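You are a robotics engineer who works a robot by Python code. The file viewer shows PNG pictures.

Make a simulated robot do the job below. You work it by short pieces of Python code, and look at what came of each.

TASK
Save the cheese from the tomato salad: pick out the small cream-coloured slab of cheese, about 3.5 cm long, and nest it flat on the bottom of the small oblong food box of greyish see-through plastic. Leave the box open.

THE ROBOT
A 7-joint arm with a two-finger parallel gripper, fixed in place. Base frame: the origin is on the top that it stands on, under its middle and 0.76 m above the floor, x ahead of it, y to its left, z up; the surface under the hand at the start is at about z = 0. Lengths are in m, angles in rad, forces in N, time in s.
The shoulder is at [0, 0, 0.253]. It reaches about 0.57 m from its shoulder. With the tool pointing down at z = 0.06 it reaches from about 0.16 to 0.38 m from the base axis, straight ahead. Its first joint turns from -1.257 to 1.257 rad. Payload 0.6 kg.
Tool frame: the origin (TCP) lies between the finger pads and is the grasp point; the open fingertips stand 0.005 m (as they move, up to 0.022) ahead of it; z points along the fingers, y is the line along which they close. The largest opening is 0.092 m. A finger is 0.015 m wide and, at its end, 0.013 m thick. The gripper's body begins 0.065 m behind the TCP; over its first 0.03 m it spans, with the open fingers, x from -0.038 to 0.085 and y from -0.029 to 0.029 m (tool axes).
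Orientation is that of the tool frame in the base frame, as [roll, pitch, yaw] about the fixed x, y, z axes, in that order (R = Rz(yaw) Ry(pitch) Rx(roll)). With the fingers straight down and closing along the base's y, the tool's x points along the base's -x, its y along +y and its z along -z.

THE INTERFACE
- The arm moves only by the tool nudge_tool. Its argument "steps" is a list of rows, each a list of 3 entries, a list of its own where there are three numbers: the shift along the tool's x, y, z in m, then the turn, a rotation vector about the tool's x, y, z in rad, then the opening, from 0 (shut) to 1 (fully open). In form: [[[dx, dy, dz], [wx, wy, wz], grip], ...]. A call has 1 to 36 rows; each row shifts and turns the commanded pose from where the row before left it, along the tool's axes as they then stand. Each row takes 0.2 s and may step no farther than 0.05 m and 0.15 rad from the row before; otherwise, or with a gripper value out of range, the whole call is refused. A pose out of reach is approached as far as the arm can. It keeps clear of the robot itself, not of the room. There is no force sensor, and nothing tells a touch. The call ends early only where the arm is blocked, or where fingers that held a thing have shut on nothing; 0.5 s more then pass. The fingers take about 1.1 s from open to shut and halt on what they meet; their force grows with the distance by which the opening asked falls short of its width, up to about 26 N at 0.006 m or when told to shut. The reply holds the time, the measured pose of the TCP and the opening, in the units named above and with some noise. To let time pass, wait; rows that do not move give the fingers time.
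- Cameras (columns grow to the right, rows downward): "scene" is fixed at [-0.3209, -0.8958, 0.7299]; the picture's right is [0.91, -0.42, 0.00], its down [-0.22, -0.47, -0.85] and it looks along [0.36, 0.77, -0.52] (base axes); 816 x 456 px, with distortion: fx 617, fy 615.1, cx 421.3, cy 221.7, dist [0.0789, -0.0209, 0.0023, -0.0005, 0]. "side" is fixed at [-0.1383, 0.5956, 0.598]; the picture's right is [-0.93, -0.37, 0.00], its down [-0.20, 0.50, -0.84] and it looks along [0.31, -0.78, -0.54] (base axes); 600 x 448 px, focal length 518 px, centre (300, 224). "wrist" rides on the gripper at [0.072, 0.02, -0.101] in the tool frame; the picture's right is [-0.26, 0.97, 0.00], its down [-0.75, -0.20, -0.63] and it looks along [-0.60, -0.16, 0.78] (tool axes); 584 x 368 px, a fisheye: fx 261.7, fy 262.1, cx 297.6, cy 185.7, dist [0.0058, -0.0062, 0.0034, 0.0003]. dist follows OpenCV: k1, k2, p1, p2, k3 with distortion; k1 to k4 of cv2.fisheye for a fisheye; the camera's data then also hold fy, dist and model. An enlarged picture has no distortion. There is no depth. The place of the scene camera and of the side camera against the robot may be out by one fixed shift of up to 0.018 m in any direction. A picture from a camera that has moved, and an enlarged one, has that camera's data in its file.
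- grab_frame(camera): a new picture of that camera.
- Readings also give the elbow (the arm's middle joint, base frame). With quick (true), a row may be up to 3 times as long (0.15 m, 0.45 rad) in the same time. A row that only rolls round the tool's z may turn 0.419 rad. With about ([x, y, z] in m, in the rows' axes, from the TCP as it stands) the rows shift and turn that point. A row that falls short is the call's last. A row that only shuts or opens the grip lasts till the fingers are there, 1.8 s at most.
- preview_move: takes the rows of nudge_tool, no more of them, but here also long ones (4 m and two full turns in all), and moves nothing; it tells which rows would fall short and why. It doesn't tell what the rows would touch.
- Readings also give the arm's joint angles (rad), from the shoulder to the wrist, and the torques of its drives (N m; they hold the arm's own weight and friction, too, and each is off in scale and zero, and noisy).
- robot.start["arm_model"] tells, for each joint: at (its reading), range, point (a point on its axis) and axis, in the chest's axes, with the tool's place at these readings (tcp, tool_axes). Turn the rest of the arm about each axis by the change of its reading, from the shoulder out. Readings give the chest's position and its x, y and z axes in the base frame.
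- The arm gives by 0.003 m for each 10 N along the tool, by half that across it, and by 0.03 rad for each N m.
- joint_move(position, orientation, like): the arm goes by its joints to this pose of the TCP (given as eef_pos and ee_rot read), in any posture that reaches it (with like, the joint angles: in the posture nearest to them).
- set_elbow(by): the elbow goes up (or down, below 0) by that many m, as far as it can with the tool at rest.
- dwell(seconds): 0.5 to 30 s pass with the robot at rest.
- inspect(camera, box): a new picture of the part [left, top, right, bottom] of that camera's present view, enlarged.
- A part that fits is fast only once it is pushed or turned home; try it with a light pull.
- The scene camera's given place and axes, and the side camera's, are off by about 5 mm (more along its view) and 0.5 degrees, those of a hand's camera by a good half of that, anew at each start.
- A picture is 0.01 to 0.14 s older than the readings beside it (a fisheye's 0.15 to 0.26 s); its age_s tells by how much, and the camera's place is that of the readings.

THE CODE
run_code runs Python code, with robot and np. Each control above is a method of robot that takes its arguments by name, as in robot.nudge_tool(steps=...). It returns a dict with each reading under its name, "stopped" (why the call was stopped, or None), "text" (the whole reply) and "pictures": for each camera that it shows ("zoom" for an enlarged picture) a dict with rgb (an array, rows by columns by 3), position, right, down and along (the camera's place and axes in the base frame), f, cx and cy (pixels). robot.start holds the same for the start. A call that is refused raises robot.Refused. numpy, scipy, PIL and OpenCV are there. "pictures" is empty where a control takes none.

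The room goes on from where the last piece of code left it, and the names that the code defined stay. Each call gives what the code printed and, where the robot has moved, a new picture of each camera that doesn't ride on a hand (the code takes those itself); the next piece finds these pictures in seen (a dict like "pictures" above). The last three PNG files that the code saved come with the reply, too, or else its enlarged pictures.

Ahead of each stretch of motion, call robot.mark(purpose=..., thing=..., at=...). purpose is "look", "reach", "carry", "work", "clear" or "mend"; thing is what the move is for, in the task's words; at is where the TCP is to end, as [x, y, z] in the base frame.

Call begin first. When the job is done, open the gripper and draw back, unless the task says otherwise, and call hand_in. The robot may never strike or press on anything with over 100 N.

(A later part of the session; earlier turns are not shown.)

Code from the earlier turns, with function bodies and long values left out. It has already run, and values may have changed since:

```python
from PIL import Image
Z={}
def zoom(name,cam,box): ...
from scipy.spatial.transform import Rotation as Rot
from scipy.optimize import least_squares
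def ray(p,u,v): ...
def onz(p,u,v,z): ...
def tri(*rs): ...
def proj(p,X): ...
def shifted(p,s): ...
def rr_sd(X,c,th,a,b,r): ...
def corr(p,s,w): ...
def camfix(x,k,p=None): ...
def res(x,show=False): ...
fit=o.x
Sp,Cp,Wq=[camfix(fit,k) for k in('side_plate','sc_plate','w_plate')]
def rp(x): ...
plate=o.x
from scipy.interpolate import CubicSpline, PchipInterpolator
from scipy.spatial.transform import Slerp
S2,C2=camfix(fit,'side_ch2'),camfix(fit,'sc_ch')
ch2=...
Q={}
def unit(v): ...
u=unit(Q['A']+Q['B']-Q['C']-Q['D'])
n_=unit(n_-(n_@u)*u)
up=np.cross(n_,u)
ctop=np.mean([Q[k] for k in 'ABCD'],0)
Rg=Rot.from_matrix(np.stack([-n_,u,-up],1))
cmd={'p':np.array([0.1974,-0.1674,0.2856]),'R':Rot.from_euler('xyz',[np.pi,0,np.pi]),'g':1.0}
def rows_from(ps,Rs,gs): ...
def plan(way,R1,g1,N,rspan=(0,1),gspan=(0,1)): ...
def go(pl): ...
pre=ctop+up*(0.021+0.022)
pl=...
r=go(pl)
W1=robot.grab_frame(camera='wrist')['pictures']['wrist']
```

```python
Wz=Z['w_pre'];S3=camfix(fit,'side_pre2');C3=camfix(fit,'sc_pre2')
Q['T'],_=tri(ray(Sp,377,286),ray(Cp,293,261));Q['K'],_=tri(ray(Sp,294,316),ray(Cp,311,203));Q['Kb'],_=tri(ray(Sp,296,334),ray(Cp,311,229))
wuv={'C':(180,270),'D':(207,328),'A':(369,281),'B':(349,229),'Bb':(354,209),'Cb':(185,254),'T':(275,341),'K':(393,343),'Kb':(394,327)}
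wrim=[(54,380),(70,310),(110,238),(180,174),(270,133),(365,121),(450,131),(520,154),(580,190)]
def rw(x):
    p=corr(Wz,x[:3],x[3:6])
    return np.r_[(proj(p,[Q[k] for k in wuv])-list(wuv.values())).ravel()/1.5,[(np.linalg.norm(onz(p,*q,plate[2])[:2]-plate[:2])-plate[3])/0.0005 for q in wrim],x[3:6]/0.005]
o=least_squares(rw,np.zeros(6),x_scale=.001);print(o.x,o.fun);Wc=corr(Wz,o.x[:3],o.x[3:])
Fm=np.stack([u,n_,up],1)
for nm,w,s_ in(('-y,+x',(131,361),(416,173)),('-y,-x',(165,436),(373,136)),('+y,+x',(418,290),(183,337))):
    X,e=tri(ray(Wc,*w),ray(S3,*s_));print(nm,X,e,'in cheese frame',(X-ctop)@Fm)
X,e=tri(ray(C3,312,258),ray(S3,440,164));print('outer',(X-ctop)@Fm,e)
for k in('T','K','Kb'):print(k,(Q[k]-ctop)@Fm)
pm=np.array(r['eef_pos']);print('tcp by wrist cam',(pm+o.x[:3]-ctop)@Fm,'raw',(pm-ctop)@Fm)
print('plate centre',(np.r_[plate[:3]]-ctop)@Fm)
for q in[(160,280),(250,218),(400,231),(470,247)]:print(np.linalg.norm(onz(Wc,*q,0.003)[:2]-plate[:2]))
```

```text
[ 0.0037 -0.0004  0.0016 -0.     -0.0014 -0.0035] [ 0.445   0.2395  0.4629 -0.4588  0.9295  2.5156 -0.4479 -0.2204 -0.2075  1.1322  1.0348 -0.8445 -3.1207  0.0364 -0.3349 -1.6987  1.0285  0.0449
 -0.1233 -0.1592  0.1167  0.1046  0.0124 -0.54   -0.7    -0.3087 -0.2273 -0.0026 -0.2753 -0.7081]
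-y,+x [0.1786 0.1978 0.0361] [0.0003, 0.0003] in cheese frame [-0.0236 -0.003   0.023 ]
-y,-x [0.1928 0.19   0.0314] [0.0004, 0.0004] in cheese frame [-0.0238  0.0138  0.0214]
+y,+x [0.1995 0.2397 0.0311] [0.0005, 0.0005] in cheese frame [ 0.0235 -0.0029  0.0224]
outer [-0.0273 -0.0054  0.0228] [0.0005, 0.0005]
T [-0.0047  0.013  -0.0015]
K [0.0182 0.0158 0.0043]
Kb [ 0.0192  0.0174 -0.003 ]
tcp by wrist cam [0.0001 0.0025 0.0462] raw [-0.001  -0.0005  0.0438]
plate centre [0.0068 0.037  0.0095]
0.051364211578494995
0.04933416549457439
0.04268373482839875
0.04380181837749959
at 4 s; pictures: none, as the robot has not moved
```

```python
def onplane(p,uv,n,X0):
    o,d=ray(p,*uv);return o+d*((X0-o)@n)/(d@n)
for uv in((309,256),(414,273),(306,235),(428,238)):
    print(uv,(onplane(C3,uv,u,ctop-0.029*u)-ctop)@Fm)
print(proj(C3,[Q['C'],Q['D']]),proj(S3,[Q['C'],Q['A']]))
def platez(X):
    rr=np.linalg.norm(X[:2]-plate[:2]);return np.interp(rr,[0,.043,.051,.0612,.063],[.0028,.0028,.0069,.0125,.0125])
for nc in(0.001,0.002,0.003):
  for dep in(0.004,0.005):
    out=[]
    for uu,hh in((-0.017,0),(-0.021,0),(-0.027,0.001),(-0.031,0.003),(0.021,0),(0.027,.001)):
        X=ctop+u*uu+n_*(nc-0.0075)+up*(hh-dep);out.append(X[2]-platez(X))
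    X=ctop+u*0.021+n_*(nc+0.0075)-up*dep;out.append(X[2]-platez(X))
    print(nc,dep,np.array(out))
```

```text
(309, 256) [-0.029  -0.0063  0.0234]
(414, 273) [-0.029   0.0091  0.0239]
(306, 235) [-0.029  -0.0073  0.0266]
(428, 238) [-0.029   0.01    0.0297]
[[282.4228 361.2065]
 [365.1232 373.4241]] [[428.2269 301.3732]
 [234.2729 381.1126]]
0.001 0.004 [0.0027 0.002  0.0017 0.0029 0.0012 0.0007 0.0006]
0.001 0.005 [ 0.0016  0.0009  0.0007  0.0018  0.0002 -0.0004 -0.0004]
0.002 0.004 [0.0029 0.0022 0.002  0.0031 0.0015 0.001  0.0004]
0.002 0.005 [ 0.0019  0.0011  0.0009  0.0021  0.0005 -0.0001 -0.0006]
0.003 0.004 [0.0032 0.0025 0.0022 0.0034 0.0018 0.0012 0.0002]
0.003 0.005 [ 0.0021  0.0014  0.0011  0.0023  0.0008  0.0002 -0.0008]
at 4 s; pictures: none, as the robot has not moved
```

```python
gp=cmd['p']-up*0.0285-n_*0.0005
robot.mark(purpose="reach",thing="slab of cheese",at=gp.tolist())
r=go(plan([gp],Rg,cmd['g'],5))
zoom('w_g','wrist',[220,100,380,200]);zoom('side_g','side',[145,365,220,422]);zoom('sc_g','scene',[403,198,443,226]);
```

```text
clock: 5.9
eef_pos: [0.1907, 0.2186, 0.0292]
ee_rot: [-3.055, -0.186, 2.66]
width: 0.0445
joint angles: [-0.613, 1.016, 0.239, 1.417, 0.084, 0.867, 1.169]
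joint torques: [0.22, -2.11, 0.25, -0.01, -0.06, 0.05, 0.01]
elbow: [0.1393, 0.1042, 0.3348]
joints allow a turn about the tool's z of: [2.618, -5.061]
chest position: [0.0001, 0.0003, 0.2531]
chest axes: [[1.0, 0.0, 0.0], [0.0, 1.0, 0.0001], [0.0, -0.0001, 1.0]]
cmd [0.1895 0.2177 0.0251] [-3.0476 -0.1899  2.6598] 0.04399999999999999
w_g {'position': array([0.1567, 0.2672, 0.1412]), 'right': array([ 0.6588,  0.7408, -0.1313]), 'down': array([ 0.6942, -0.5315,  0.4855]), 'along': array([ 0.2899, -0.411 , -0.8643]), 'f': 891.2, 'cx': 282.6, 'cy': 423.0, 'age_s': 0.21, 'rgb': (584, 584, 3)}
side_g {'position': array([-0.1383,  0.5956,  0.598 ]), 'right': array([-0.929 , -0.3701,  0.    ]), 'down': array([-0.1992,  0.5001, -0.8427]), 'along': array([ 0.3119, -0.7829, -0.5384]), 'f': 4069.8, 'cx': 1223.5, 'cy': -1108.2, 'age_s': 0.103, 'rgb': (448, 600, 3)}
sc_g {'position': array([-0.3209, -0.8958,  0.7299]), 'right': array([ 0.9064, -0.4223,  0.    ]), 'down': array([-0.2213, -0.475 , -0.8517]), 'along': array([ 0.3597,  0.7721, -0.524 ]), 'f': 9566.0, 'cx': 381.8, 'cy': 377.3, 'age_s': 0.092, 'rgb': (453, 816, 3)}
at 6 s; pictures: scene, side, w_g.png, side_g.png, sc_g.png
```

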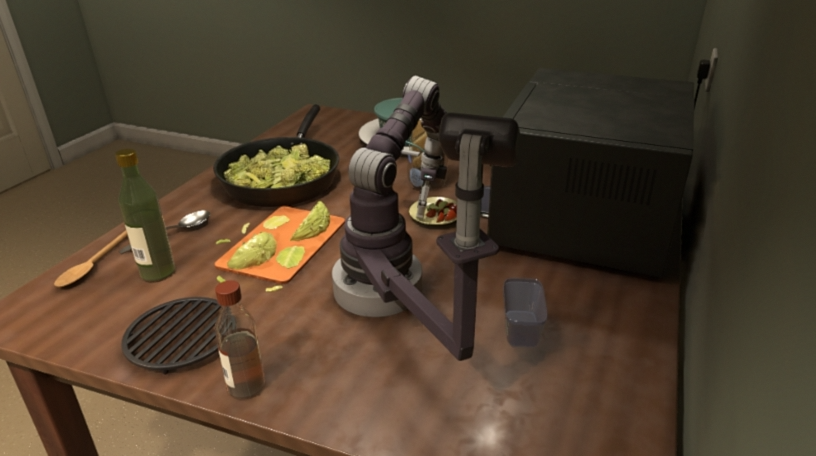

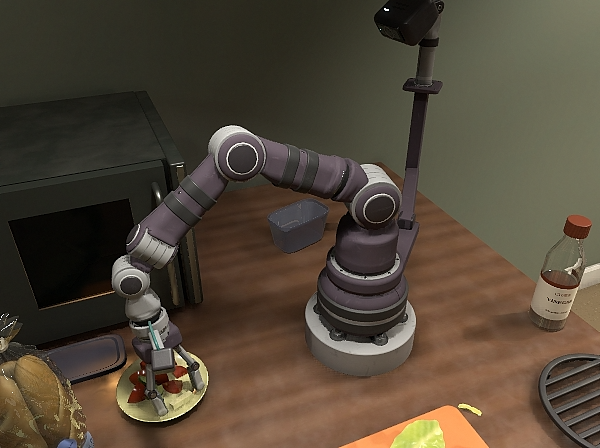

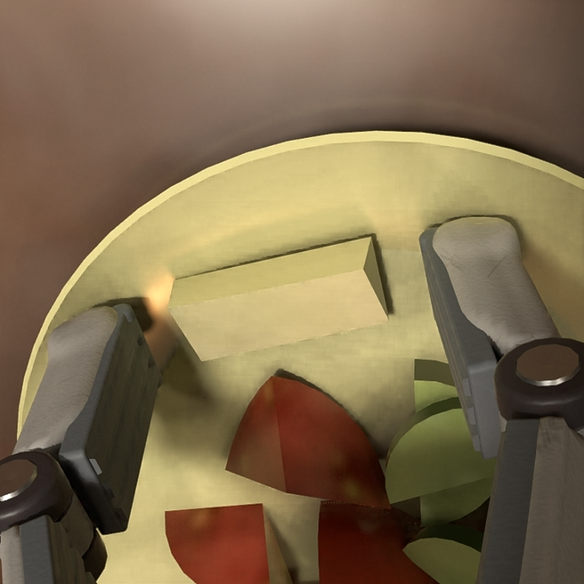

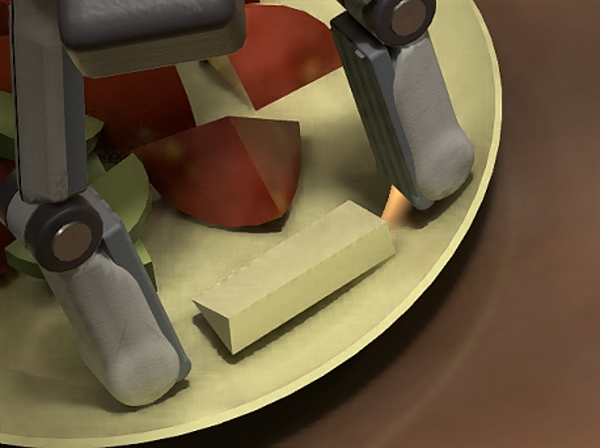

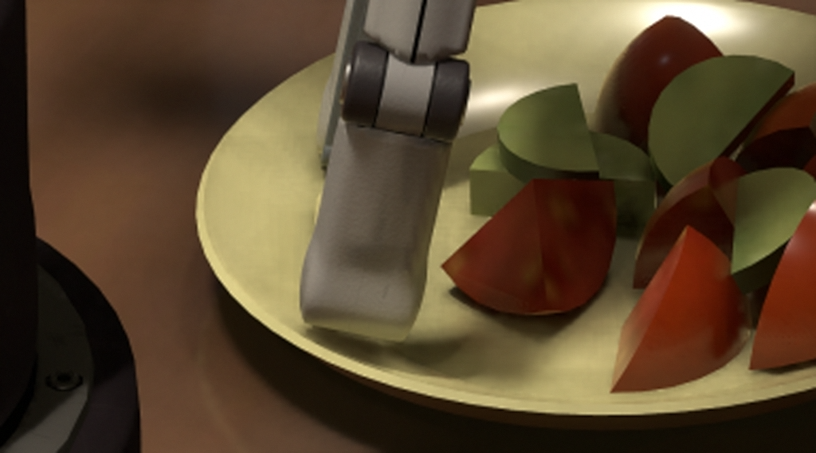

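```python
S4=camfix(fit,'side_g');C4=camfix(fit,'sc_g');Wz=Z['w_g']
print(proj(S4,[Q[k] for k in('A','B','C','D','Bb','Cb')]))
wuv={'C':(168,309),'D':(202,362),'A':(387,318),'B':(364,268),'Bb':(371,236),'Cb':(174,281),'T':(276,375),'K':(414,381),'Kb':(415,360)}
wrim=[(19,420),(45,318),(100,241),(180,181),(280,141),(375,131),(460,139),(530,157),(580,177)]
o=least_squares(rw,np.zeros(6),x_scale=.001);print(o.x,o.fun);Wd=corr(Wz,o.x[:3],o.x[3:])
pm=np.array(r['eef_pos']);print('tcp by wrist cam',(pm+o.x[:3]-ctop)@Fm,'raw',(pm-ctop)@Fm)
for nm,w,s_ in(('-y,+x',(129,305),(418,209)),('+y,+x',(420,235),(189,373))):
    X,e=tri(ray(Wd,*w),ray(S4,*s_));print(nm,X,e,'in cheese frame',(X-ctop)@Fm)
    for nn in(-0.004,-0.005,-0.006,-0.007):print('   ',(onplane(Wd,w,n_,ctop+nn*n_)-ctop)@Fm,(onplane(S4,s_,n_,ctop+nn*n_)-ctop)@Fm)
for uv in((305,322),(407,341),(301,295),(424,298)):
    for uu in(-0.023,-0.032):print(uv,(onplane(C4,uv,u,ctop+uu*u)-ctop)@Fm)
zoom('w_g2','wrist',[315,110,375,170]);zoom('w_g3','wrist',[222,125,282,185]);zoom('side_g2','side',[153,392,188,420]);
```

```text
[[194.9729 302.5126]
 [233.4543 330.3808]
 [388.9269 222.7732]
 [349.7608 192.5891]
 [238.4528 363.592 ]
 [397.4582 252.8612]]
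[ 0.0014 -0.0006 -0.0015 -0.0023 -0.0059 -0.0013] [-0.1028 -3.4054 -1.588   2.1966  1.2223  0.7657  0.0447 -6.5275 -0.9479 -1.2446  0.5602 -0.5435 -2.6276  2.4711  0.1135  0.7766  1.038   1.5817
  1.2285  1.8341  1.8897  1.797   2.1072  1.4686  0.9947  0.9452  1.1377 -0.467  -1.1749 -0.2509]
tcp by wrist cam [0.0011 0.0011 0.0175] raw [ 0.0009 -0.0006  0.0187]
-y,+x [0.1705 0.2019 0.0146] [0.0003, 0.0003] in cheese frame [-0.0216 -0.0079  0.0003]
    [-0.0244 -0.004  -0.0067] [-0.0224 -0.004  -0.0033]
    [-0.0237 -0.005  -0.0049] [-0.0221 -0.005  -0.0024]
    [-0.0231 -0.006  -0.003 ] [-0.0218 -0.006  -0.0015]
    [-0.0224 -0.007  -0.0011] [-0.0215 -0.007  -0.0006]
+y,+x [0.1919 0.2417 0.0078] [0.0003, 0.0003] in cheese frame [ 0.024  -0.0061 -0.002 ]
    [ 0.0239 -0.004  -0.0062] [ 0.024  -0.004  -0.0037]
    [ 0.0238 -0.005  -0.0043] [ 0.0242 -0.005  -0.0028]
    [ 0.0237 -0.006  -0.0025] [ 0.0244 -0.006  -0.0019]
    [ 0.0237 -0.007  -0.0006] [ 0.0245 -0.007  -0.001 ]
(305, 322) [-0.023  -0.0062 -0.0056]
(305, 322) [-0.032  -0.0066 -0.0013]
(407, 341) [-0.023   0.009  -0.0055]
(407, 341) [-0.032   0.0085 -0.0012]
(301, 295) [-0.023  -0.0076 -0.0014]
(301, 295) [-0.032  -0.008   0.0029]
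(424, 298) [-0.023   0.0101  0.0018]
(424, 298) [-0.032   0.0096  0.0061]
w_g2 {'position': array([0.1567, 0.2672, 0.1412]), 'right': array([ 0.6588,  0.7408, -0.1313]), 'down': array([ 0.6942, -0.5315,  0.4855]), 'along': array([ 0.2899, -0.411 , -0.8643]), 'f': 2178.6, 'cx': -121.8, 'cy': 690.9, 'age_s': 0.21, 'rgb': (584, 584, 3)}
w_g3 {'position': array([0.1567, 0.2672, 0.1412]), 'right': array([ 0.6588,  0.7408, -0.1313]), 'down': array([ 0.6942, -0.5315,  0.4855]), 'along': array([ 0.2899, -0.411 , -0.8643]), 'f': 2178.6, 'cx': 686.0, 'cy': 559.0, 'age_s': 0.21, 'rgb': (584, 584, 3)}
side_g2 {'position': array([-0.1383,  0.5956,  0.598 ]), 'right': array([-0.929 , -0.3701,  0.    ]), 'down': array([-0.1992,  0.5001, -0.8427]), 'along': array([ 0.3119, -0.7829, -0.5384]), 'f': 8284.9, 'cx': 2372.0, 'cy': -2688.0, 'age_s': 0.103, 'rgb': (448, 600, 3)}
at 6 s; pictures: w_g2.png, w_g3.png, side_g2.png
```

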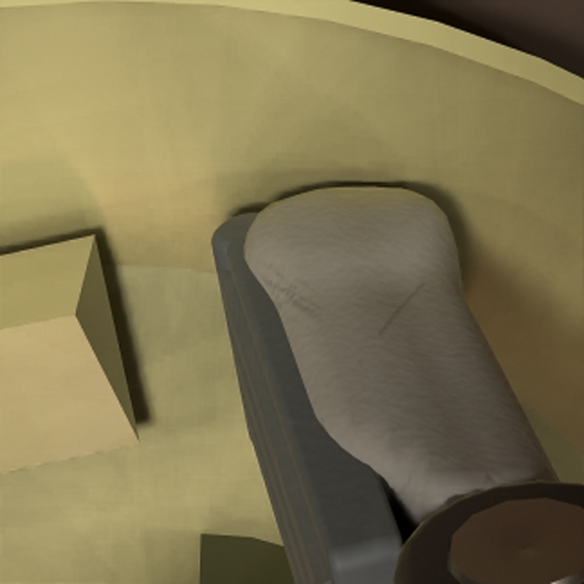

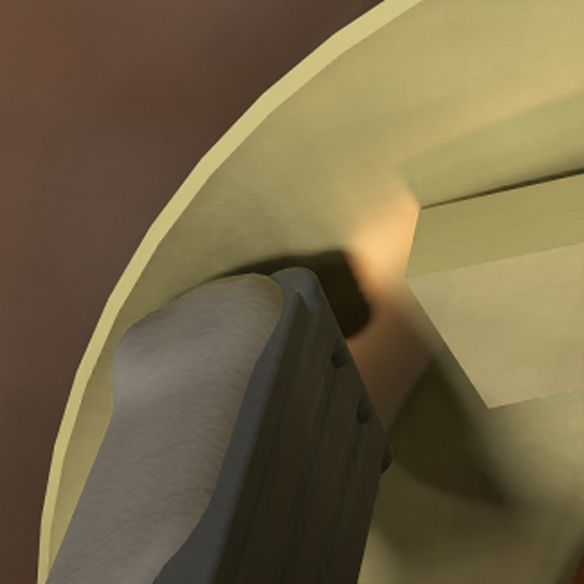

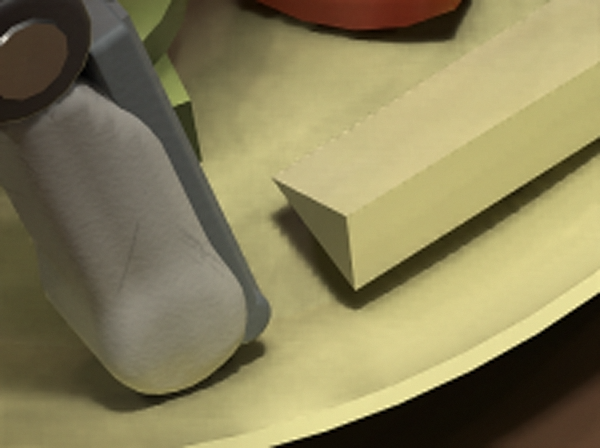

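```python
srim=[(470,0),(495,55),(503,115),(492,195),(450,280),(390,345),(300,403),(200,436)]
crim=[(195,212),(215,140),(280,70),(520,6),(620,0),(740,12),(225,280),(300,347),(400,390),(500,409),(610,415),(720,410),(810,394)]
for p,l in((S4,srim),(C4,crim)):print(np.array([np.linalg.norm(onz(p,*q,plate[2])[:2]-plate[:2])-plate[3] for q in l]))
print('T',proj(S4,Q['T']),(283,217),proj(C4,Q['T']),(441,266),'K',proj(C4,Q['K']),(471,171))
names=['A','B','C','D','Bb','Cb']
suv={'A':(192,299),'B':(229,319),'C':(388,223),'D':(349,199),'Bb':(234,355),'Cb':(396,254)}
def rc(x):
    p=corr(Z['w_g'],x[:3],x[3:6]);Qn=Rot.from_rotvec(x[9:12]).apply(np.array([Q[k] for k in names])-ctop)+ctop+x[6:9]
    return np.r_[(proj(p,Qn)-[wuv[k] for k in names]).ravel()/1.5,(proj(S4,Qn)-[suv[k] for k in names]).ravel(),(proj(p,[Q[k] for k in('T','K','Kb')])-[wuv[k] for k in('T','K','Kb')]).ravel()/2,[(np.linalg.norm(onz(p,*q,plate[2])[:2]-plate[:2])-plate[3])/0.0007 for q in wrim],(x[3:6]-[0,-.0014,-.0035])/0.004]
o=least_squares(rc,np.zeros(12),x_scale=.001);print(o.x,o.fun);print('shift',o.x[6:9]@Fm,'rot',o.x[9:12]@Fm)
print('tcp',(pm+o.x[:3]-ctop)@Fm)
Qn=Rot.from_rotvec(o.x[9:12]).apply(np.array([Q[k] for k in names])-ctop)+ctop+o.x[6:9];print((Qn-ctop)@Fm)
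```

```text
[-0.0002 -0.      0.0004  0.0017  0.0031  0.0037  0.0034  0.0019]
[ 0.0001  0.0001  0.0016 -0.0013 -0.0009 -0.0013 -0.0002  0.0004  0.0006 -0.0004 -0.0013 -0.0011 -0.001 ]
T [[283.5404 215.3342]] (283, 217) [[442.0521 268.1419]] (441, 266) K [[471.7002 172.5954]] (471, 171)
[ 0.0026 -0.0013 -0.0021  0.0009 -0.0033 -0.0061  0.001  -0.0008 -0.0007  0.1417  0.0928 -0.0047] [ 1.3483  2.2641 -0.9391 -0.7722 -0.1063 -0.6617  0.115  -0.0802 -0.5206  0.3702  1.0951 -1.3036  0.5616  0.2381  0.5632 -0.119  -0.8694 -2.2025
  0.5051  0.2526  0.1789  0.873  -0.4318  0.5993 -2.5966  0.9278 -0.0253 -0.7587  0.6616 -0.0939  0.1839  0.5253  0.4733  0.3229  0.4801 -0.0005
 -0.3376 -0.3558 -0.1964  0.2173 -0.4626 -0.6386]
shift [-0.0002  0.0013 -0.0004] rot [0.1462 0.082  0.0248]
tcp [0.0011 0.0027 0.0172]
[[ 0.0164  0.0068  0.0001]
 [ 0.0145 -0.0047  0.0017]
 [-0.0165 -0.0045 -0.0009]
 [-0.0151  0.0077 -0.0026]
 [ 0.0165 -0.0059 -0.0047]
 [-0.0153 -0.0057 -0.0074]]
at 6 s; pictures: none, as the robot has not moved
```

```python
dR=Rot.from_rotvec(Fm@np.array([0.11,0.065,0.01]));Rg2=dR*Rg
tip0=cmd['p']+Rg.apply([0,0,0.021])
tip1=tip0+Fm@np.array([0.0008,0.0014,0.0025])
ps=[];Rs=[];gs=[]
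for f,lift,w in((0.33,0.0026,0.044),(0.67,0.0018,0.0405),(1,0.0007,0.037),(1,0,0.037),(1,0,0.030)):
    Rk=Rot.from_rotvec(dR.as_rotvec()*f)*Rg;t=tip0+(tip1-tip0)*f+up*lift
    ps.append(t-Rk.apply([0,0,.021]));Rs.append(Rk);gs.append(w/.092)
robot.mark(purpose="reach",thing="slab of cheese",at=ps[-1].tolist())
r=go((ps,Rs,gs))
zoom('w_h','wrist',[220,100,380,200]);zoom('side_h','side',[145,365,220,422]);zoom('sc_h','scene',[403,198,443,226]);
```

```text
clock: 7.5
eef_pos: [0.1936, 0.2155, 0.0275]
ee_rot: [-3.107, -0.298, 2.656]
width: 0.0321
joint angles: [-0.485, 1.038, 0.286, 1.426, -0.014, 0.857, 1.143]
joint torques: [-0.34, -3.94, 0.6, -1.1, -0.3, -0.01, -0.01]
elbow: [0.1516, 0.0877, 0.3295]
joints allow a turn about the tool's z of: [2.793, -4.887]
chest position: [0.0001, 0.0003, 0.2531]
chest axes: [[1.0, 0.0, 0.0], [0.0, 1.0, 0.0], [0.0, 0.0, 1.0]]
cmd [0.193  0.2155 0.0267] [-3.1135 -0.3003  2.6632] 0.03
w_h {'position': array([0.1695, 0.2527, 0.1455]), 'right': array([ 0.6621,  0.7414, -0.1086]), 'down': array([ 0.7166, -0.5842,  0.381 ]), 'along': array([ 0.2191, -0.3301, -0.9182]), 'f': 891.2, 'cx': 282.6, 'cy': 423.0, 'age_s': 0.231, 'rgb': (584, 584, 3)}
side_h {'position': array([-0.1383,  0.5956,  0.598 ]), 'right': array([-0.929 , -0.3701,  0.    ]), 'down': array([-0.1992,  0.5001, -0.8427]), 'along': array([ 0.3119, -0.7829, -0.5384]), 'f': 4069.8, 'cx': 1223.5, 'cy': -1108.2, 'age_s': 0.09, 'rgb': (448, 600, 3)}
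sc_h {'position': array([-0.3209, -0.8958,  0.7299]), 'right': array([ 0.9064, -0.4223,  0.    ]), 'down': array([-0.2213, -0.475 , -0.8517]), 'along': array([ 0.3597,  0.7721, -0.524 ]), 'f': 9566.0, 'cx': 381.8, 'cy': 377.3, 'age_s': 0.08, 'rgb': (453, 816, 3)}
at 8 s; pictures: scene, side, w_h.png, side_h.png, sc_h.png
```

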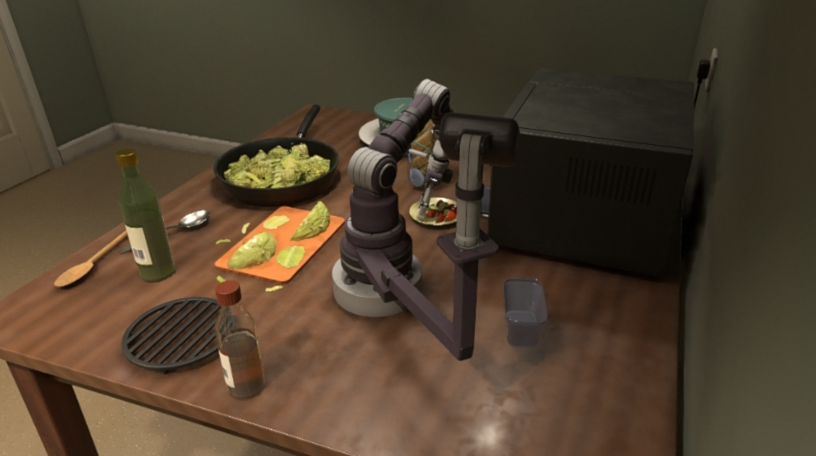

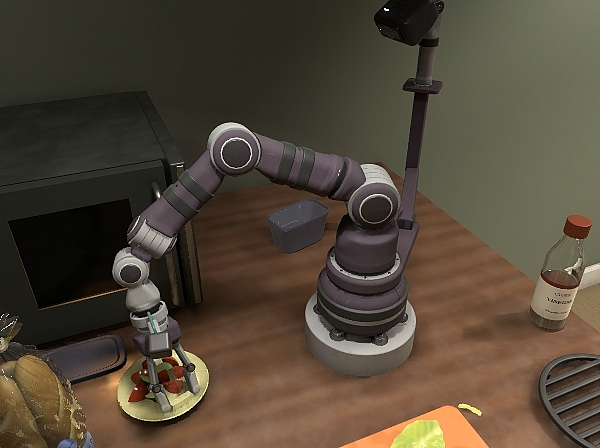

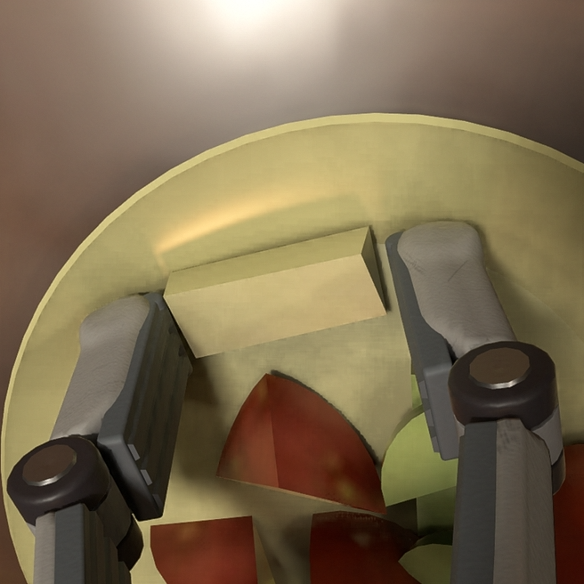

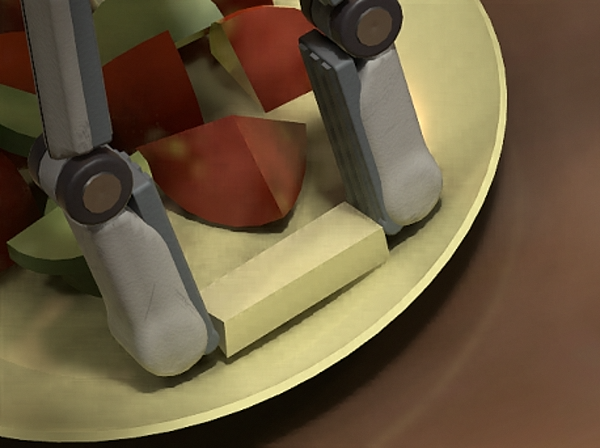

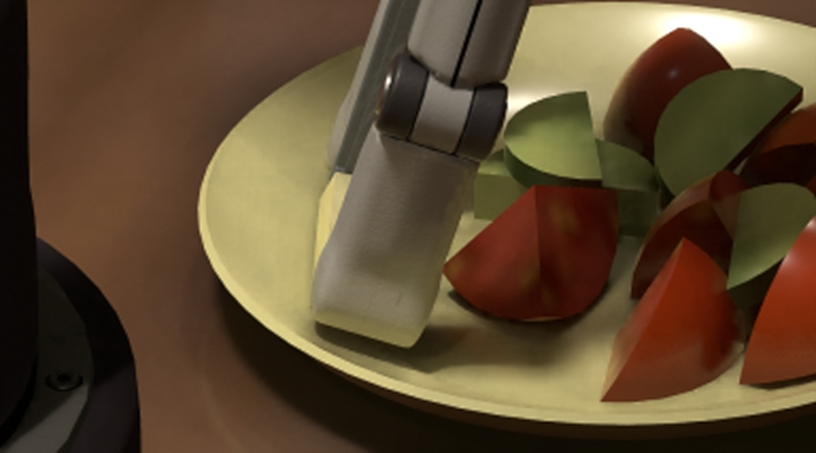

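```python
g=robot.grab_frame(camera='wrist');print(g['text'])
zoom('w_h2','wrist',[245,115,355,185]);zoom('side_h2','side',[158,385,203,418]);
```

```text
taken
w_h2 {'position': array([0.1695, 0.2527, 0.1455]), 'right': array([ 0.6621,  0.7414, -0.1086]), 'down': array([ 0.7166, -0.5842,  0.381 ]), 'along': array([ 0.2191, -0.3301, -0.9182]), 'f': 1335.4, 'cx': 278.9, 'cy': 481.1, 'age_s': 0.231, 'rgb': (584, 584, 3)}
side_h2 {'position': array([-0.1383,  0.5956,  0.598 ]), 'right': array([-0.929 , -0.3701,  0.    ]), 'down': array([-0.1992,  0.5001, -0.8427]), 'along': array([ 0.3119, -0.7829, -0.5384]), 'f': 6904.1, 'cx': 1893.3, 'cy': -2142.7, 'age_s': 0.09, 'rgb': (448, 600, 3)}
at 8 s; pictures: w_h2.png, side_h2.png
```

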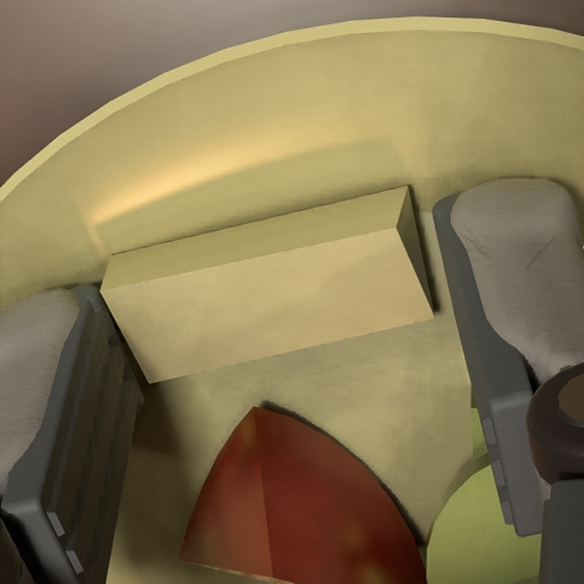

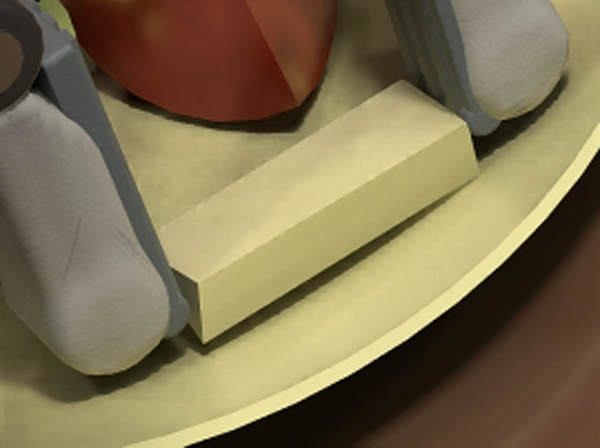

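```python
th=fit[5];ub=np.array([np.cos(th),np.sin(th),0]);nb=np.array([np.sin(th),-np.cos(th),0])
Rb=Rot.from_matrix(np.stack([-nb,ub,[0,0,-1]],1))
robot.mark(purpose="carry",thing="slab of cheese",at=[fit[3],fit[4],0.028])
Rmid=Slerp([0,1],Rot.concatenate([cmd['R'],Rb]))(0.45)
r=go(plan([cmd['p']+[-0.006,-0.002,0.045]],Rmid,cmd['g'],5,(0.1,1)))
zoom('w_l','wrist',[245,115,355,185]);zoom('side_l','side',[135,340,225,422]);zoom('sc_l','scene',[398,175,468,226]);
```

```text
clock: 9.0
eef_pos: [0.1875, 0.215, 0.0724]
ee_rot: [-3.125, -0.165, 2.651]
width: 0.0321
joint angles: [-0.553, 0.782, 0.293, 1.618, 0.08, 0.829, 1.203]
joint torques: [-0.29, -5.01, 0.33, -1.95, -0.13, 0.15, -0.02]
elbow: [0.1249, 0.0853, 0.3733]
joints allow a turn about the tool's z of: [2.443, -4.887]
chest position: [0.0001, 0.0003, 0.2531]
chest axes: [[1.0, 0.0, 0.0], [0.0, 1.0, 0.0], [0.0, 0.0, 1.0]]
cmd [0.187  0.2135 0.0717] [-3.1252 -0.165   2.6505] 0.03
w_l {'position': array([0.1492, 0.2563, 0.1835]), 'right': array([ 0.6797,  0.7312, -0.059 ]), 'down': array([ 0.6553, -0.569 ,  0.4968]), 'along': array([ 0.3296, -0.3763, -0.8658]), 'f': 1335.4, 'cx': 278.9, 'cy': 481.1, 'age_s': 0.202, 'rgb': (584, 584, 3)}
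side_l {'position': array([-0.1383,  0.5956,  0.598 ]), 'right': array([-0.929 , -0.3701,  0.    ]), 'down': array([-0.1992,  0.5001, -0.8427]), 'along': array([ 0.3119, -0.7829, -0.5384]), 'f': 2829.0, 'cx': 955.6, 'cy': -633.8, 'age_s': 0.095, 'rgb': (448, 600, 3)}
sc_l {'position': array([-0.3209, -0.8958,  0.7299]), 'right': array([ 0.9064, -0.4223,  0.    ]), 'down': array([-0.2213, -0.475 , -0.8517]), 'along': array([ 0.3597,  0.7721, -0.524 ]), 'f': 5459.7, 'cx': 304.2, 'cy': 414.7, 'age_s': 0.084, 'rgb': (453, 816, 3)}
at 9 s; pictures: scene, side, w_l.png, side_l.png, sc_l.png
```

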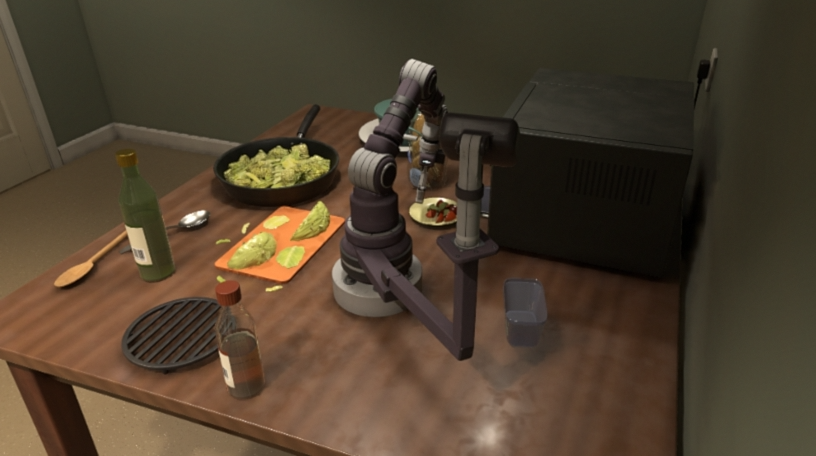

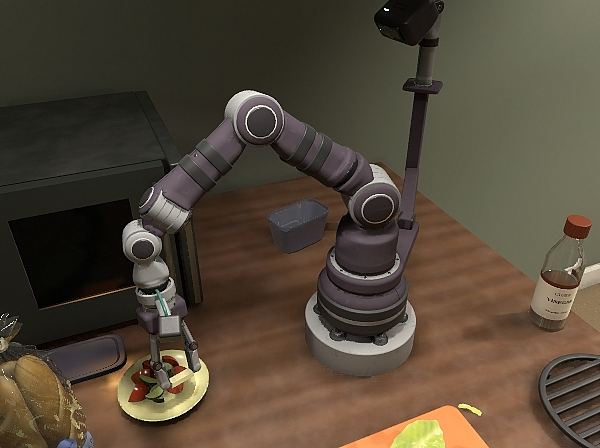

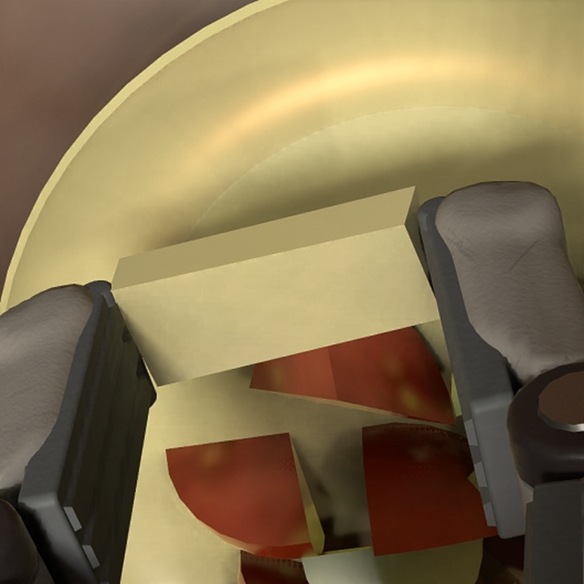

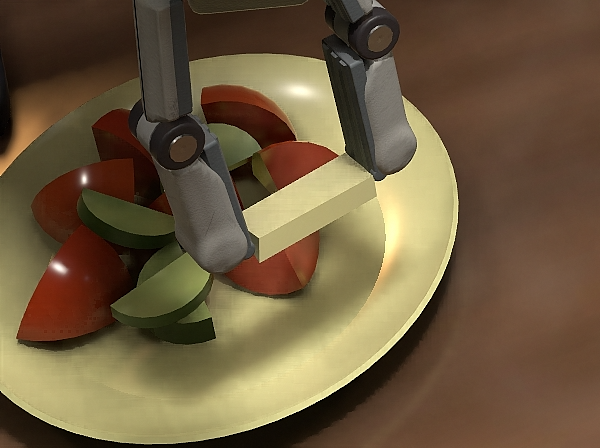

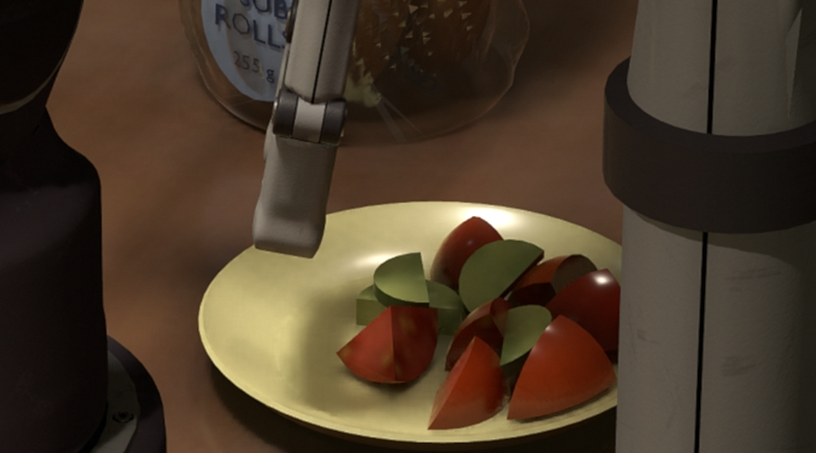

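```python
above=np.array([fit[3]-0.001,fit[4],0.103])
pl=plan([[0.180,0.17,0.115],[0.177,0.06,0.14],[0.178,-0.06,0.143],[0.185,-0.175,0.13],above],Rb,cmd['g'],17,(0,0.25))
pv=robot.preview_move(steps=rows_from(*pl))['text'];print(pv)
if 'every row is in reach' in pv:
    robot.mark(purpose="carry",thing="slab of cheese",at=[above[0],above[1],0.028])
    r=go(pl)
    zoom('w_b','wrist',[170,60,430,220]);zoom('side_b','side',[240,150,360,260]);zoom('sc_b','scene',[455,250,595,350]);
```

```text
every row is in reach
clock: 12.9
eef_pos: [0.1865, -0.2112, 0.1027]
ee_rot: [-3.141, 0.0, 2.636]
width: 0.0321
joint angles: [0.599, 0.632, -0.408, 1.696, -0.349, 0.824, -0.168]
joint torques: [-0.18, -4.22, -0.86, -1.97, 0.08, 0.0, -0.02]
elbow: [0.1008, -0.079, 0.3968]
joints allow a turn about the tool's z of: [3.491, -3.316]
chest position: [0.0001, 0.0003, 0.2531]
chest axes: [[1.0, 0.0, 0.0], [0.0, 1.0, 0.0], [0.0, 0.0, 1.0]]
cmd [ 0.1866 -0.2111  0.103 ] [3.1416 0.     2.6331] 0.03
w_b {'position': array([ 0.132 , -0.1598,  0.2045]), 'right': array([ 0.6968,  0.7172, -0.0019]), 'down': array([ 0.5616, -0.5441,  0.6232]), 'along': array([ 0.446 , -0.4353, -0.782 ]), 'f': 492.4, 'cx': 285.3, 'cy': 397.8, 'age_s': 0.213, 'rgb': (584, 584, 3)}
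side_b {'position': array([-0.1383,  0.5956,  0.598 ]), 'right': array([-0.929 , -0.3701,  0.    ]), 'down': array([-0.1992,  0.5001, -0.8427]), 'along': array([ 0.3119, -0.7829, -0.5384]), 'f': 2108.9, 'cx': 300.0, 'cy': 301.4, 'age_s': 0.106, 'rgb': (448, 600, 3)}
sc_b {'position': array([-0.3209, -0.8958,  0.7299]), 'right': array([ 0.9064, -0.4223,  0.    ]), 'down': array([-0.2213, -0.475 , -0.8517]), 'along': array([ 0.3597,  0.7721, -0.524 ]), 'f': 2795.0, 'cx': -59.2, 'cy': -127.5, 'age_s': 0.096, 'rgb': (453, 816, 3)}
at 13 s; pictures: scene, side, w_b.png, side_b.png, sc_b.png
```

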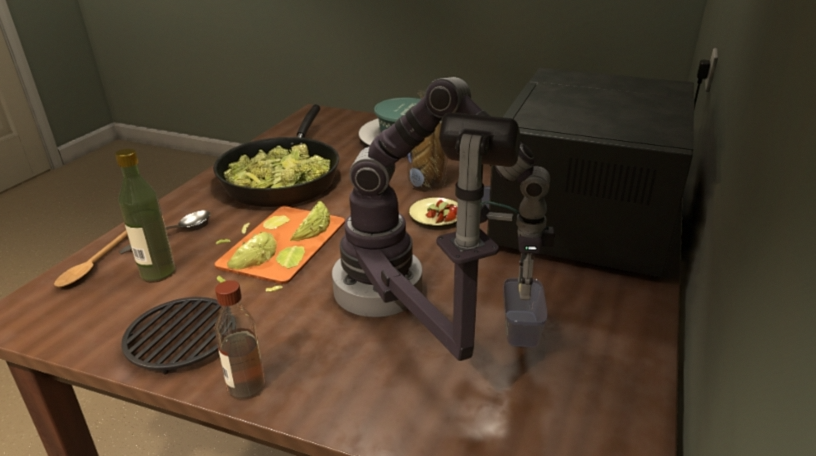

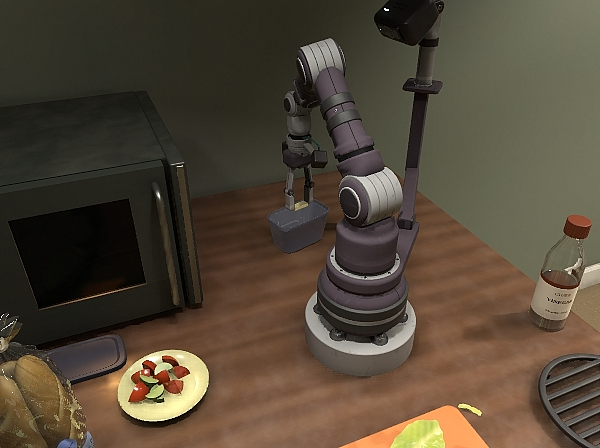

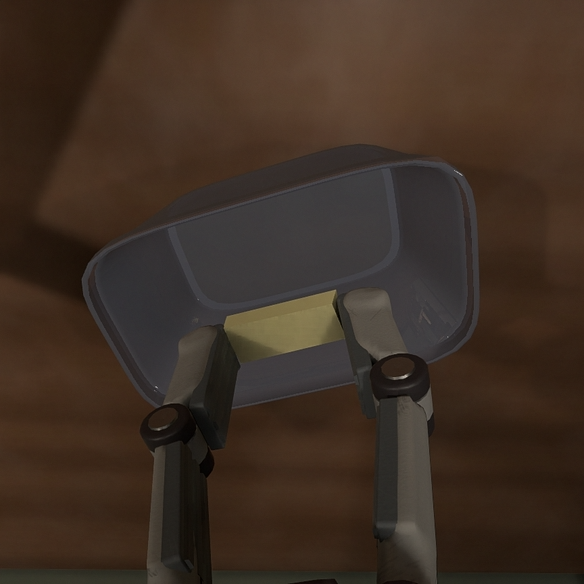

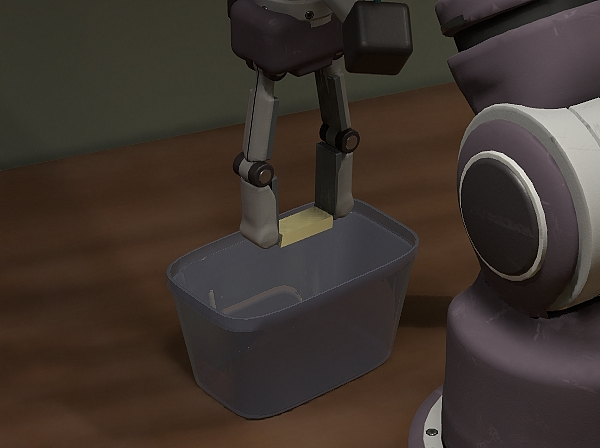

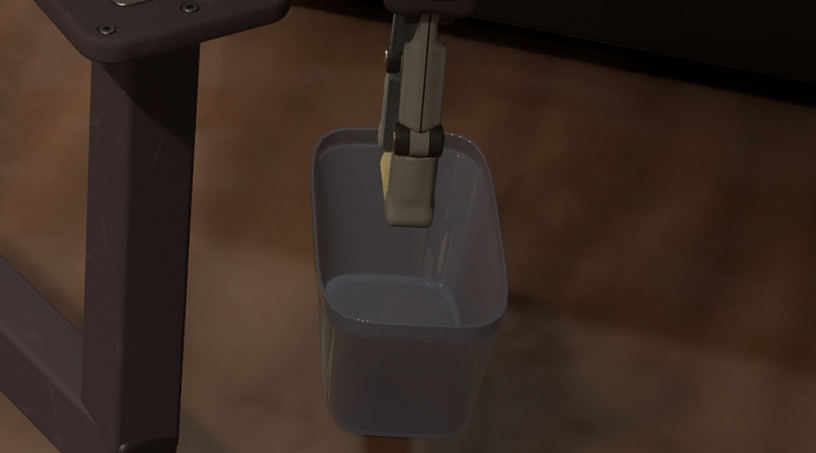

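```python
Wb=Z['w_b'];Sb=camfix(fit,'side_b');Cb_=camfix(fit,'sc_b')
wr=[(82,280),(92,257),(120,238),(200,214),(300,185),(390,160),(430,156),(460,171),(475,205),(479,280),(476,320),(458,349),(300,396),(250,405),(135,385),(105,335)]
def rb(x):return rr_sd(np.array([onz(Wb,*q,x[3]) for q in wr]),x[:2],x[2],*fit[6:9])
o=least_squares(rb,[fit[3],fit[4],fit[5],fit[9]]);print('rim by wrist raw',o.x,np.abs(o.fun).max());rimw=o.x
Wb2=corr(Wb,np.array([fit[3]-rimw[0],fit[4]-rimw[1],fit[9]-rimw[3]]),np.zeros(3))
ring=[(Wb2,[(177,232),(190,265),(204,292),(228,303),(290,292),(360,274),(384,259),(391,238),(387,200),(383,172)]),
(camfix(fit,'w_box'),[(207,184),(199,215),(195,285),(203,315),(228,335),(310,358),(400,378),(432,373),(448,345),(461,275),(458,247)]),
(camfix(fit,'sc_box'),[(312,255),(330,243),(380,242),(430,245),(455,257),(465,282)])]
def rg(x):return np.concatenate([rr_sd(np.array([onz(p,*q,x[0]) for q in l]),fit[3:5],fit[5],*x[1:4]) for p,l in ring])
o=least_squares(rg,[.003,.044,.023,.012]);print('floor ring',o.x,np.abs(o.fun).max())
Rm=Rot.from_euler('xyz',r['ee_rot']);pm=np.array(r['eef_pos'])
# cheese in hand
cw={'C':(111,290),'D':(159,386),'A':(440,319),'B':(403,224),'Bb':(415,186),'Cb':(119,258)}
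Wl=dict(Z['w_l']);Wl.update({k:Wb[k] for k in('position','right','down','along')})
L=np.array([(Q[k]-ctop)@Fm for k in cw]);Fb=np.stack([ub,nb,[0,0,1]],1)
def rh(x):return (proj(Wl,Rot.from_rotvec(x[3:]).apply(L@Fb.T)+pm+x[:3])-list(cw.values())).ravel()
o=least_squares(rh,[0,0,-.017,0,0,0]);print('cheese top rel tcp',o.x[:3]@Fb,'rot',o.x[3:]@Fb,np.abs(o.fun).max())
print('side: Bb,Cb on plane',[onplane(Sb,q,nb,np.r_[fit[3:5],0]-0.008*nb) for q in((281,247),(333,227))])
print('scene tip',onplane(Cb_,(409,226),ub,np.r_[fit[3:5],0]-0.026*ub))
```

```text
rim by wrist raw [ 0.1853 -0.2125  1.0756  0.0651] 0.0013246981783312795
floor ring [-0.0005  0.0438  0.0258  0.0152] 0.0014458873233304977
cheese top rel tcp [-0.001  -0.0028 -0.0184] rot [-0.0141  0.012   0.0115] 2.521656855109484
side: Bb,Cb on plane [array([ 0.1877, -0.1946,  0.0794]), array([ 0.1722, -0.2224,  0.0785])]
scene tip [ 0.1727 -0.2326  0.084 ]
at 13 s; pictures: none, as the robot has not moved
```

```python
put=np.array([0.1868,-0.2118,0.0272])
robot.mark(purpose="carry",thing="slab of cheese",at=put.tolist())
r=go(plan([put],Rb,cmd['g'],9))
zoom('w_p','wrist',[220,100,380,200]);zoom('side_p','side',[255,190,345,258]);zoom('sc_p','scene',[475,280,575,350]);
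```

```text
clock: 15.2
eef_pos: [0.1881, -0.2132, 0.0273]
ee_rot: [-3.139, 0.0, 2.636]
width: 0.0321
joint angles: [0.63, 0.904, -0.361, 1.681, -0.332, 0.564, -0.171]
joint torques: [-0.27, -4.71, -1.29, -0.78, 0.08, 0.13, -0.03]
elbow: [0.1271, -0.1016, 0.3556]
joints allow a turn about the tool's z of: [3.665, -3.316]
chest position: [0.0001, 0.0003, 0.2531]
chest axes: [[1.0, 0.0, 0.0], [0.0, 1.0, 0.0], [0.0, 0.0, 1.0]]
cmd [ 0.1868 -0.2118  0.0272] [3.1416 0.     2.6331] 0.03
w_p {'position': array([ 0.1332, -0.1606,  0.1304]), 'right': array([ 0.697 ,  0.717 , -0.0035]), 'down': array([ 0.5613, -0.5425,  0.6249]), 'along': array([ 0.4462, -0.4376, -0.7807]), 'f': 891.2, 'cx': 282.6, 'cy': 423.0, 'age_s': 0.203, 'rgb': (584, 584, 3)}
side_p {'position': array([-0.1383,  0.5956,  0.598 ]), 'right': array([-0.929 , -0.3701,  0.    ]), 'down': array([-0.1992,  0.5001, -0.8427]), 'along': array([ 0.3119, -0.7829, -0.5384]), 'f': 3411.4, 'cx': 300.0, 'cy': 224.0, 'age_s': 0.096, 'rgb': (448, 600, 3)}
sc_p {'position': array([-0.3209, -0.8958,  0.7299]), 'right': array([ 0.9064, -0.4223,  0.    ]), 'down': array([-0.2213, -0.475 , -0.8517]), 'along': array([ 0.3597,  0.7721, -0.524 ]), 'f': 3990.5, 'cx': -259.3, 'cy': -375.6, 'age_s': 0.086, 'rgb': (453, 816, 3)}
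at 15 s; pictures: scene, side, w_p.png, side_p.png, sc_p.png
```

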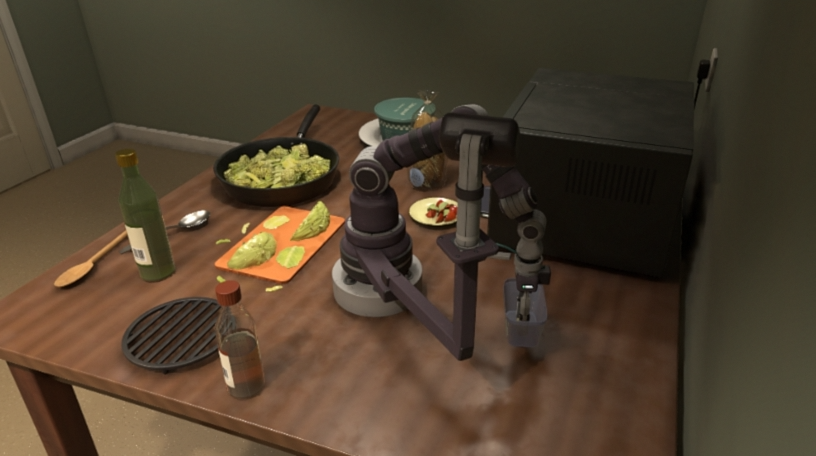

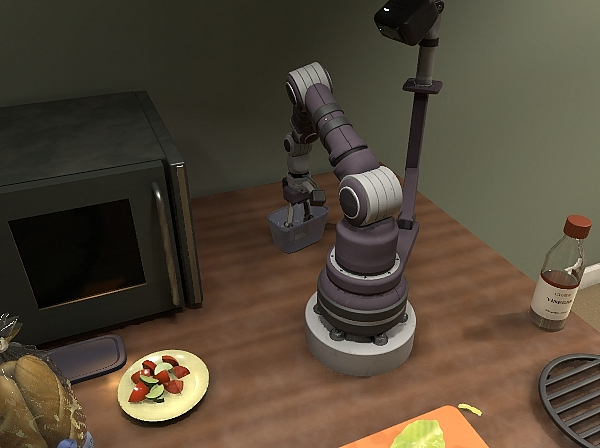

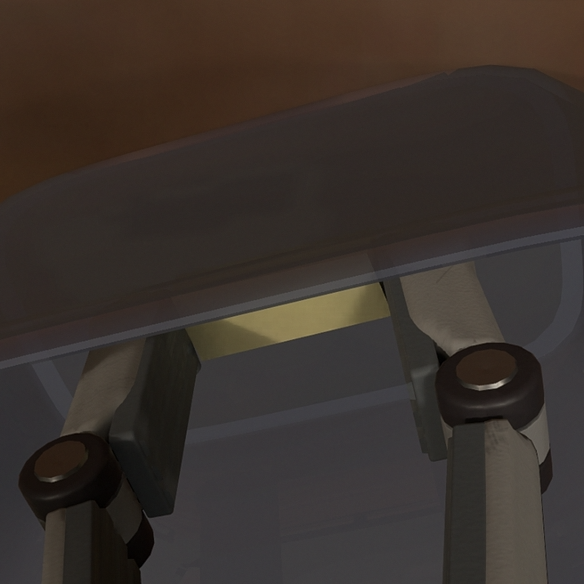

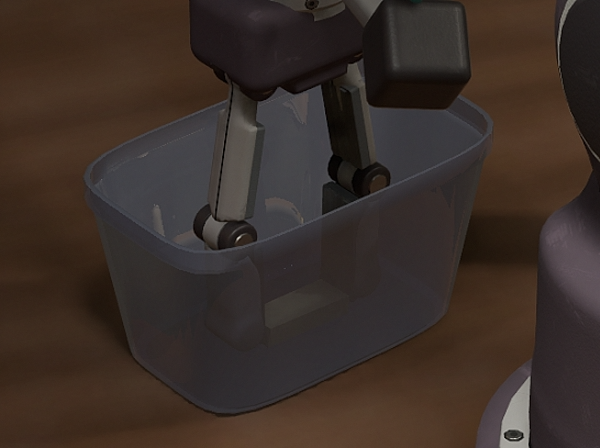

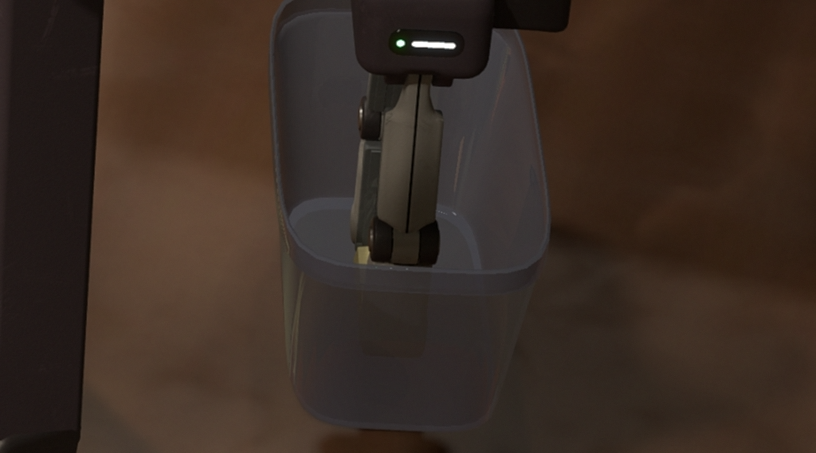

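```python
end=put+[0,0,0.135]
robot.mark(purpose="clear",thing="slab of cheese",at=end.tolist())
ps,Rs,gs=plan([end],Rb,cmd['g'],9)
g0=0.044/0.092
gs=[g0+(1-g0)*np.clip((p[2]-0.10)/(end[2]-0.10),0,1) for p in ps]
r=go(([put]+list(ps),[Rb]*(len(ps)+1),[g0]+gs))
Wf=robot.grab_frame(camera='wrist')['pictures']['wrist'];q=proj(Wf,[put[0],put[1],0.008])[0];print(q)
zoom('w_f','wrist',[int(q[0]-65),int(q[1]-45),int(q[0]+65),int(q[1]+45)]);zoom('side_f','side',[255,190,345,258]);zoom('sc_f','scene',[475,275,575,350]);
```

```text
clock: 18.0
eef_pos: [0.1869, -0.2123, 0.1621]
ee_rot: [3.137, 0.004, 2.635]
width: 0.0922
joint angles: [0.632, 0.483, -0.386, 1.581, -0.389, 1.075, -0.126]
joint torques: [0.44, -4.67, -0.32, -2.3, -0.13, 0.11, 0.04]
elbow: [0.0815, -0.0682, 0.4123]
joints allow a turn about the tool's z of: [3.665, -3.491]
chest position: [0.0001, 0.0003, 0.2531]
chest axes: [[1.0, 0.0, 0.0], [0.0, 1.0, 0.0], [0.0, 0.0, 1.0]]
cmd [ 0.1868 -0.2118  0.1622] [3.1416 0.     2.6331] 0.092
[297.4537  81.6932]
w_f {'position': array([ 0.1329, -0.1608,  0.2645]), 'right': array([0.6981, 0.716 , 0.0049]), 'down': array([ 0.5554, -0.5459,  0.6273]), 'along': array([ 0.4518, -0.4351, -0.7788]), 'f': 1022.1, 'cx': 294.6, 'cy': 746.2, 'age_s': 0.228, 'rgb': (584, 584, 3)}
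side_f {'position': array([-0.1383,  0.5956,  0.598 ]), 'right': array([-0.929 , -0.3701,  0.    ]), 'down': array([-0.1992,  0.5001, -0.8427]), 'along': array([ 0.3119, -0.7829, -0.5384]), 'f': 3411.4, 'cx': 300.0, 'cy': 224.0, 'age_s': 0.088, 'rgb': (448, 600, 3)}
sc_f {'position': array([-0.3209, -0.8958,  0.7299]), 'right': array([ 0.9064, -0.4223,  0.    ]), 'down': array([-0.2213, -0.475 , -0.8517]), 'along': array([ 0.3597,  0.7721, -0.524 ]), 'f': 3723.6, 'cx': -214.7, 'cy': -320.2, 'age_s': 0.11, 'rgb': (453, 816, 3)}
at 18 s; pictures: scene, side, w_f.png, side_f.png, sc_f.png
```

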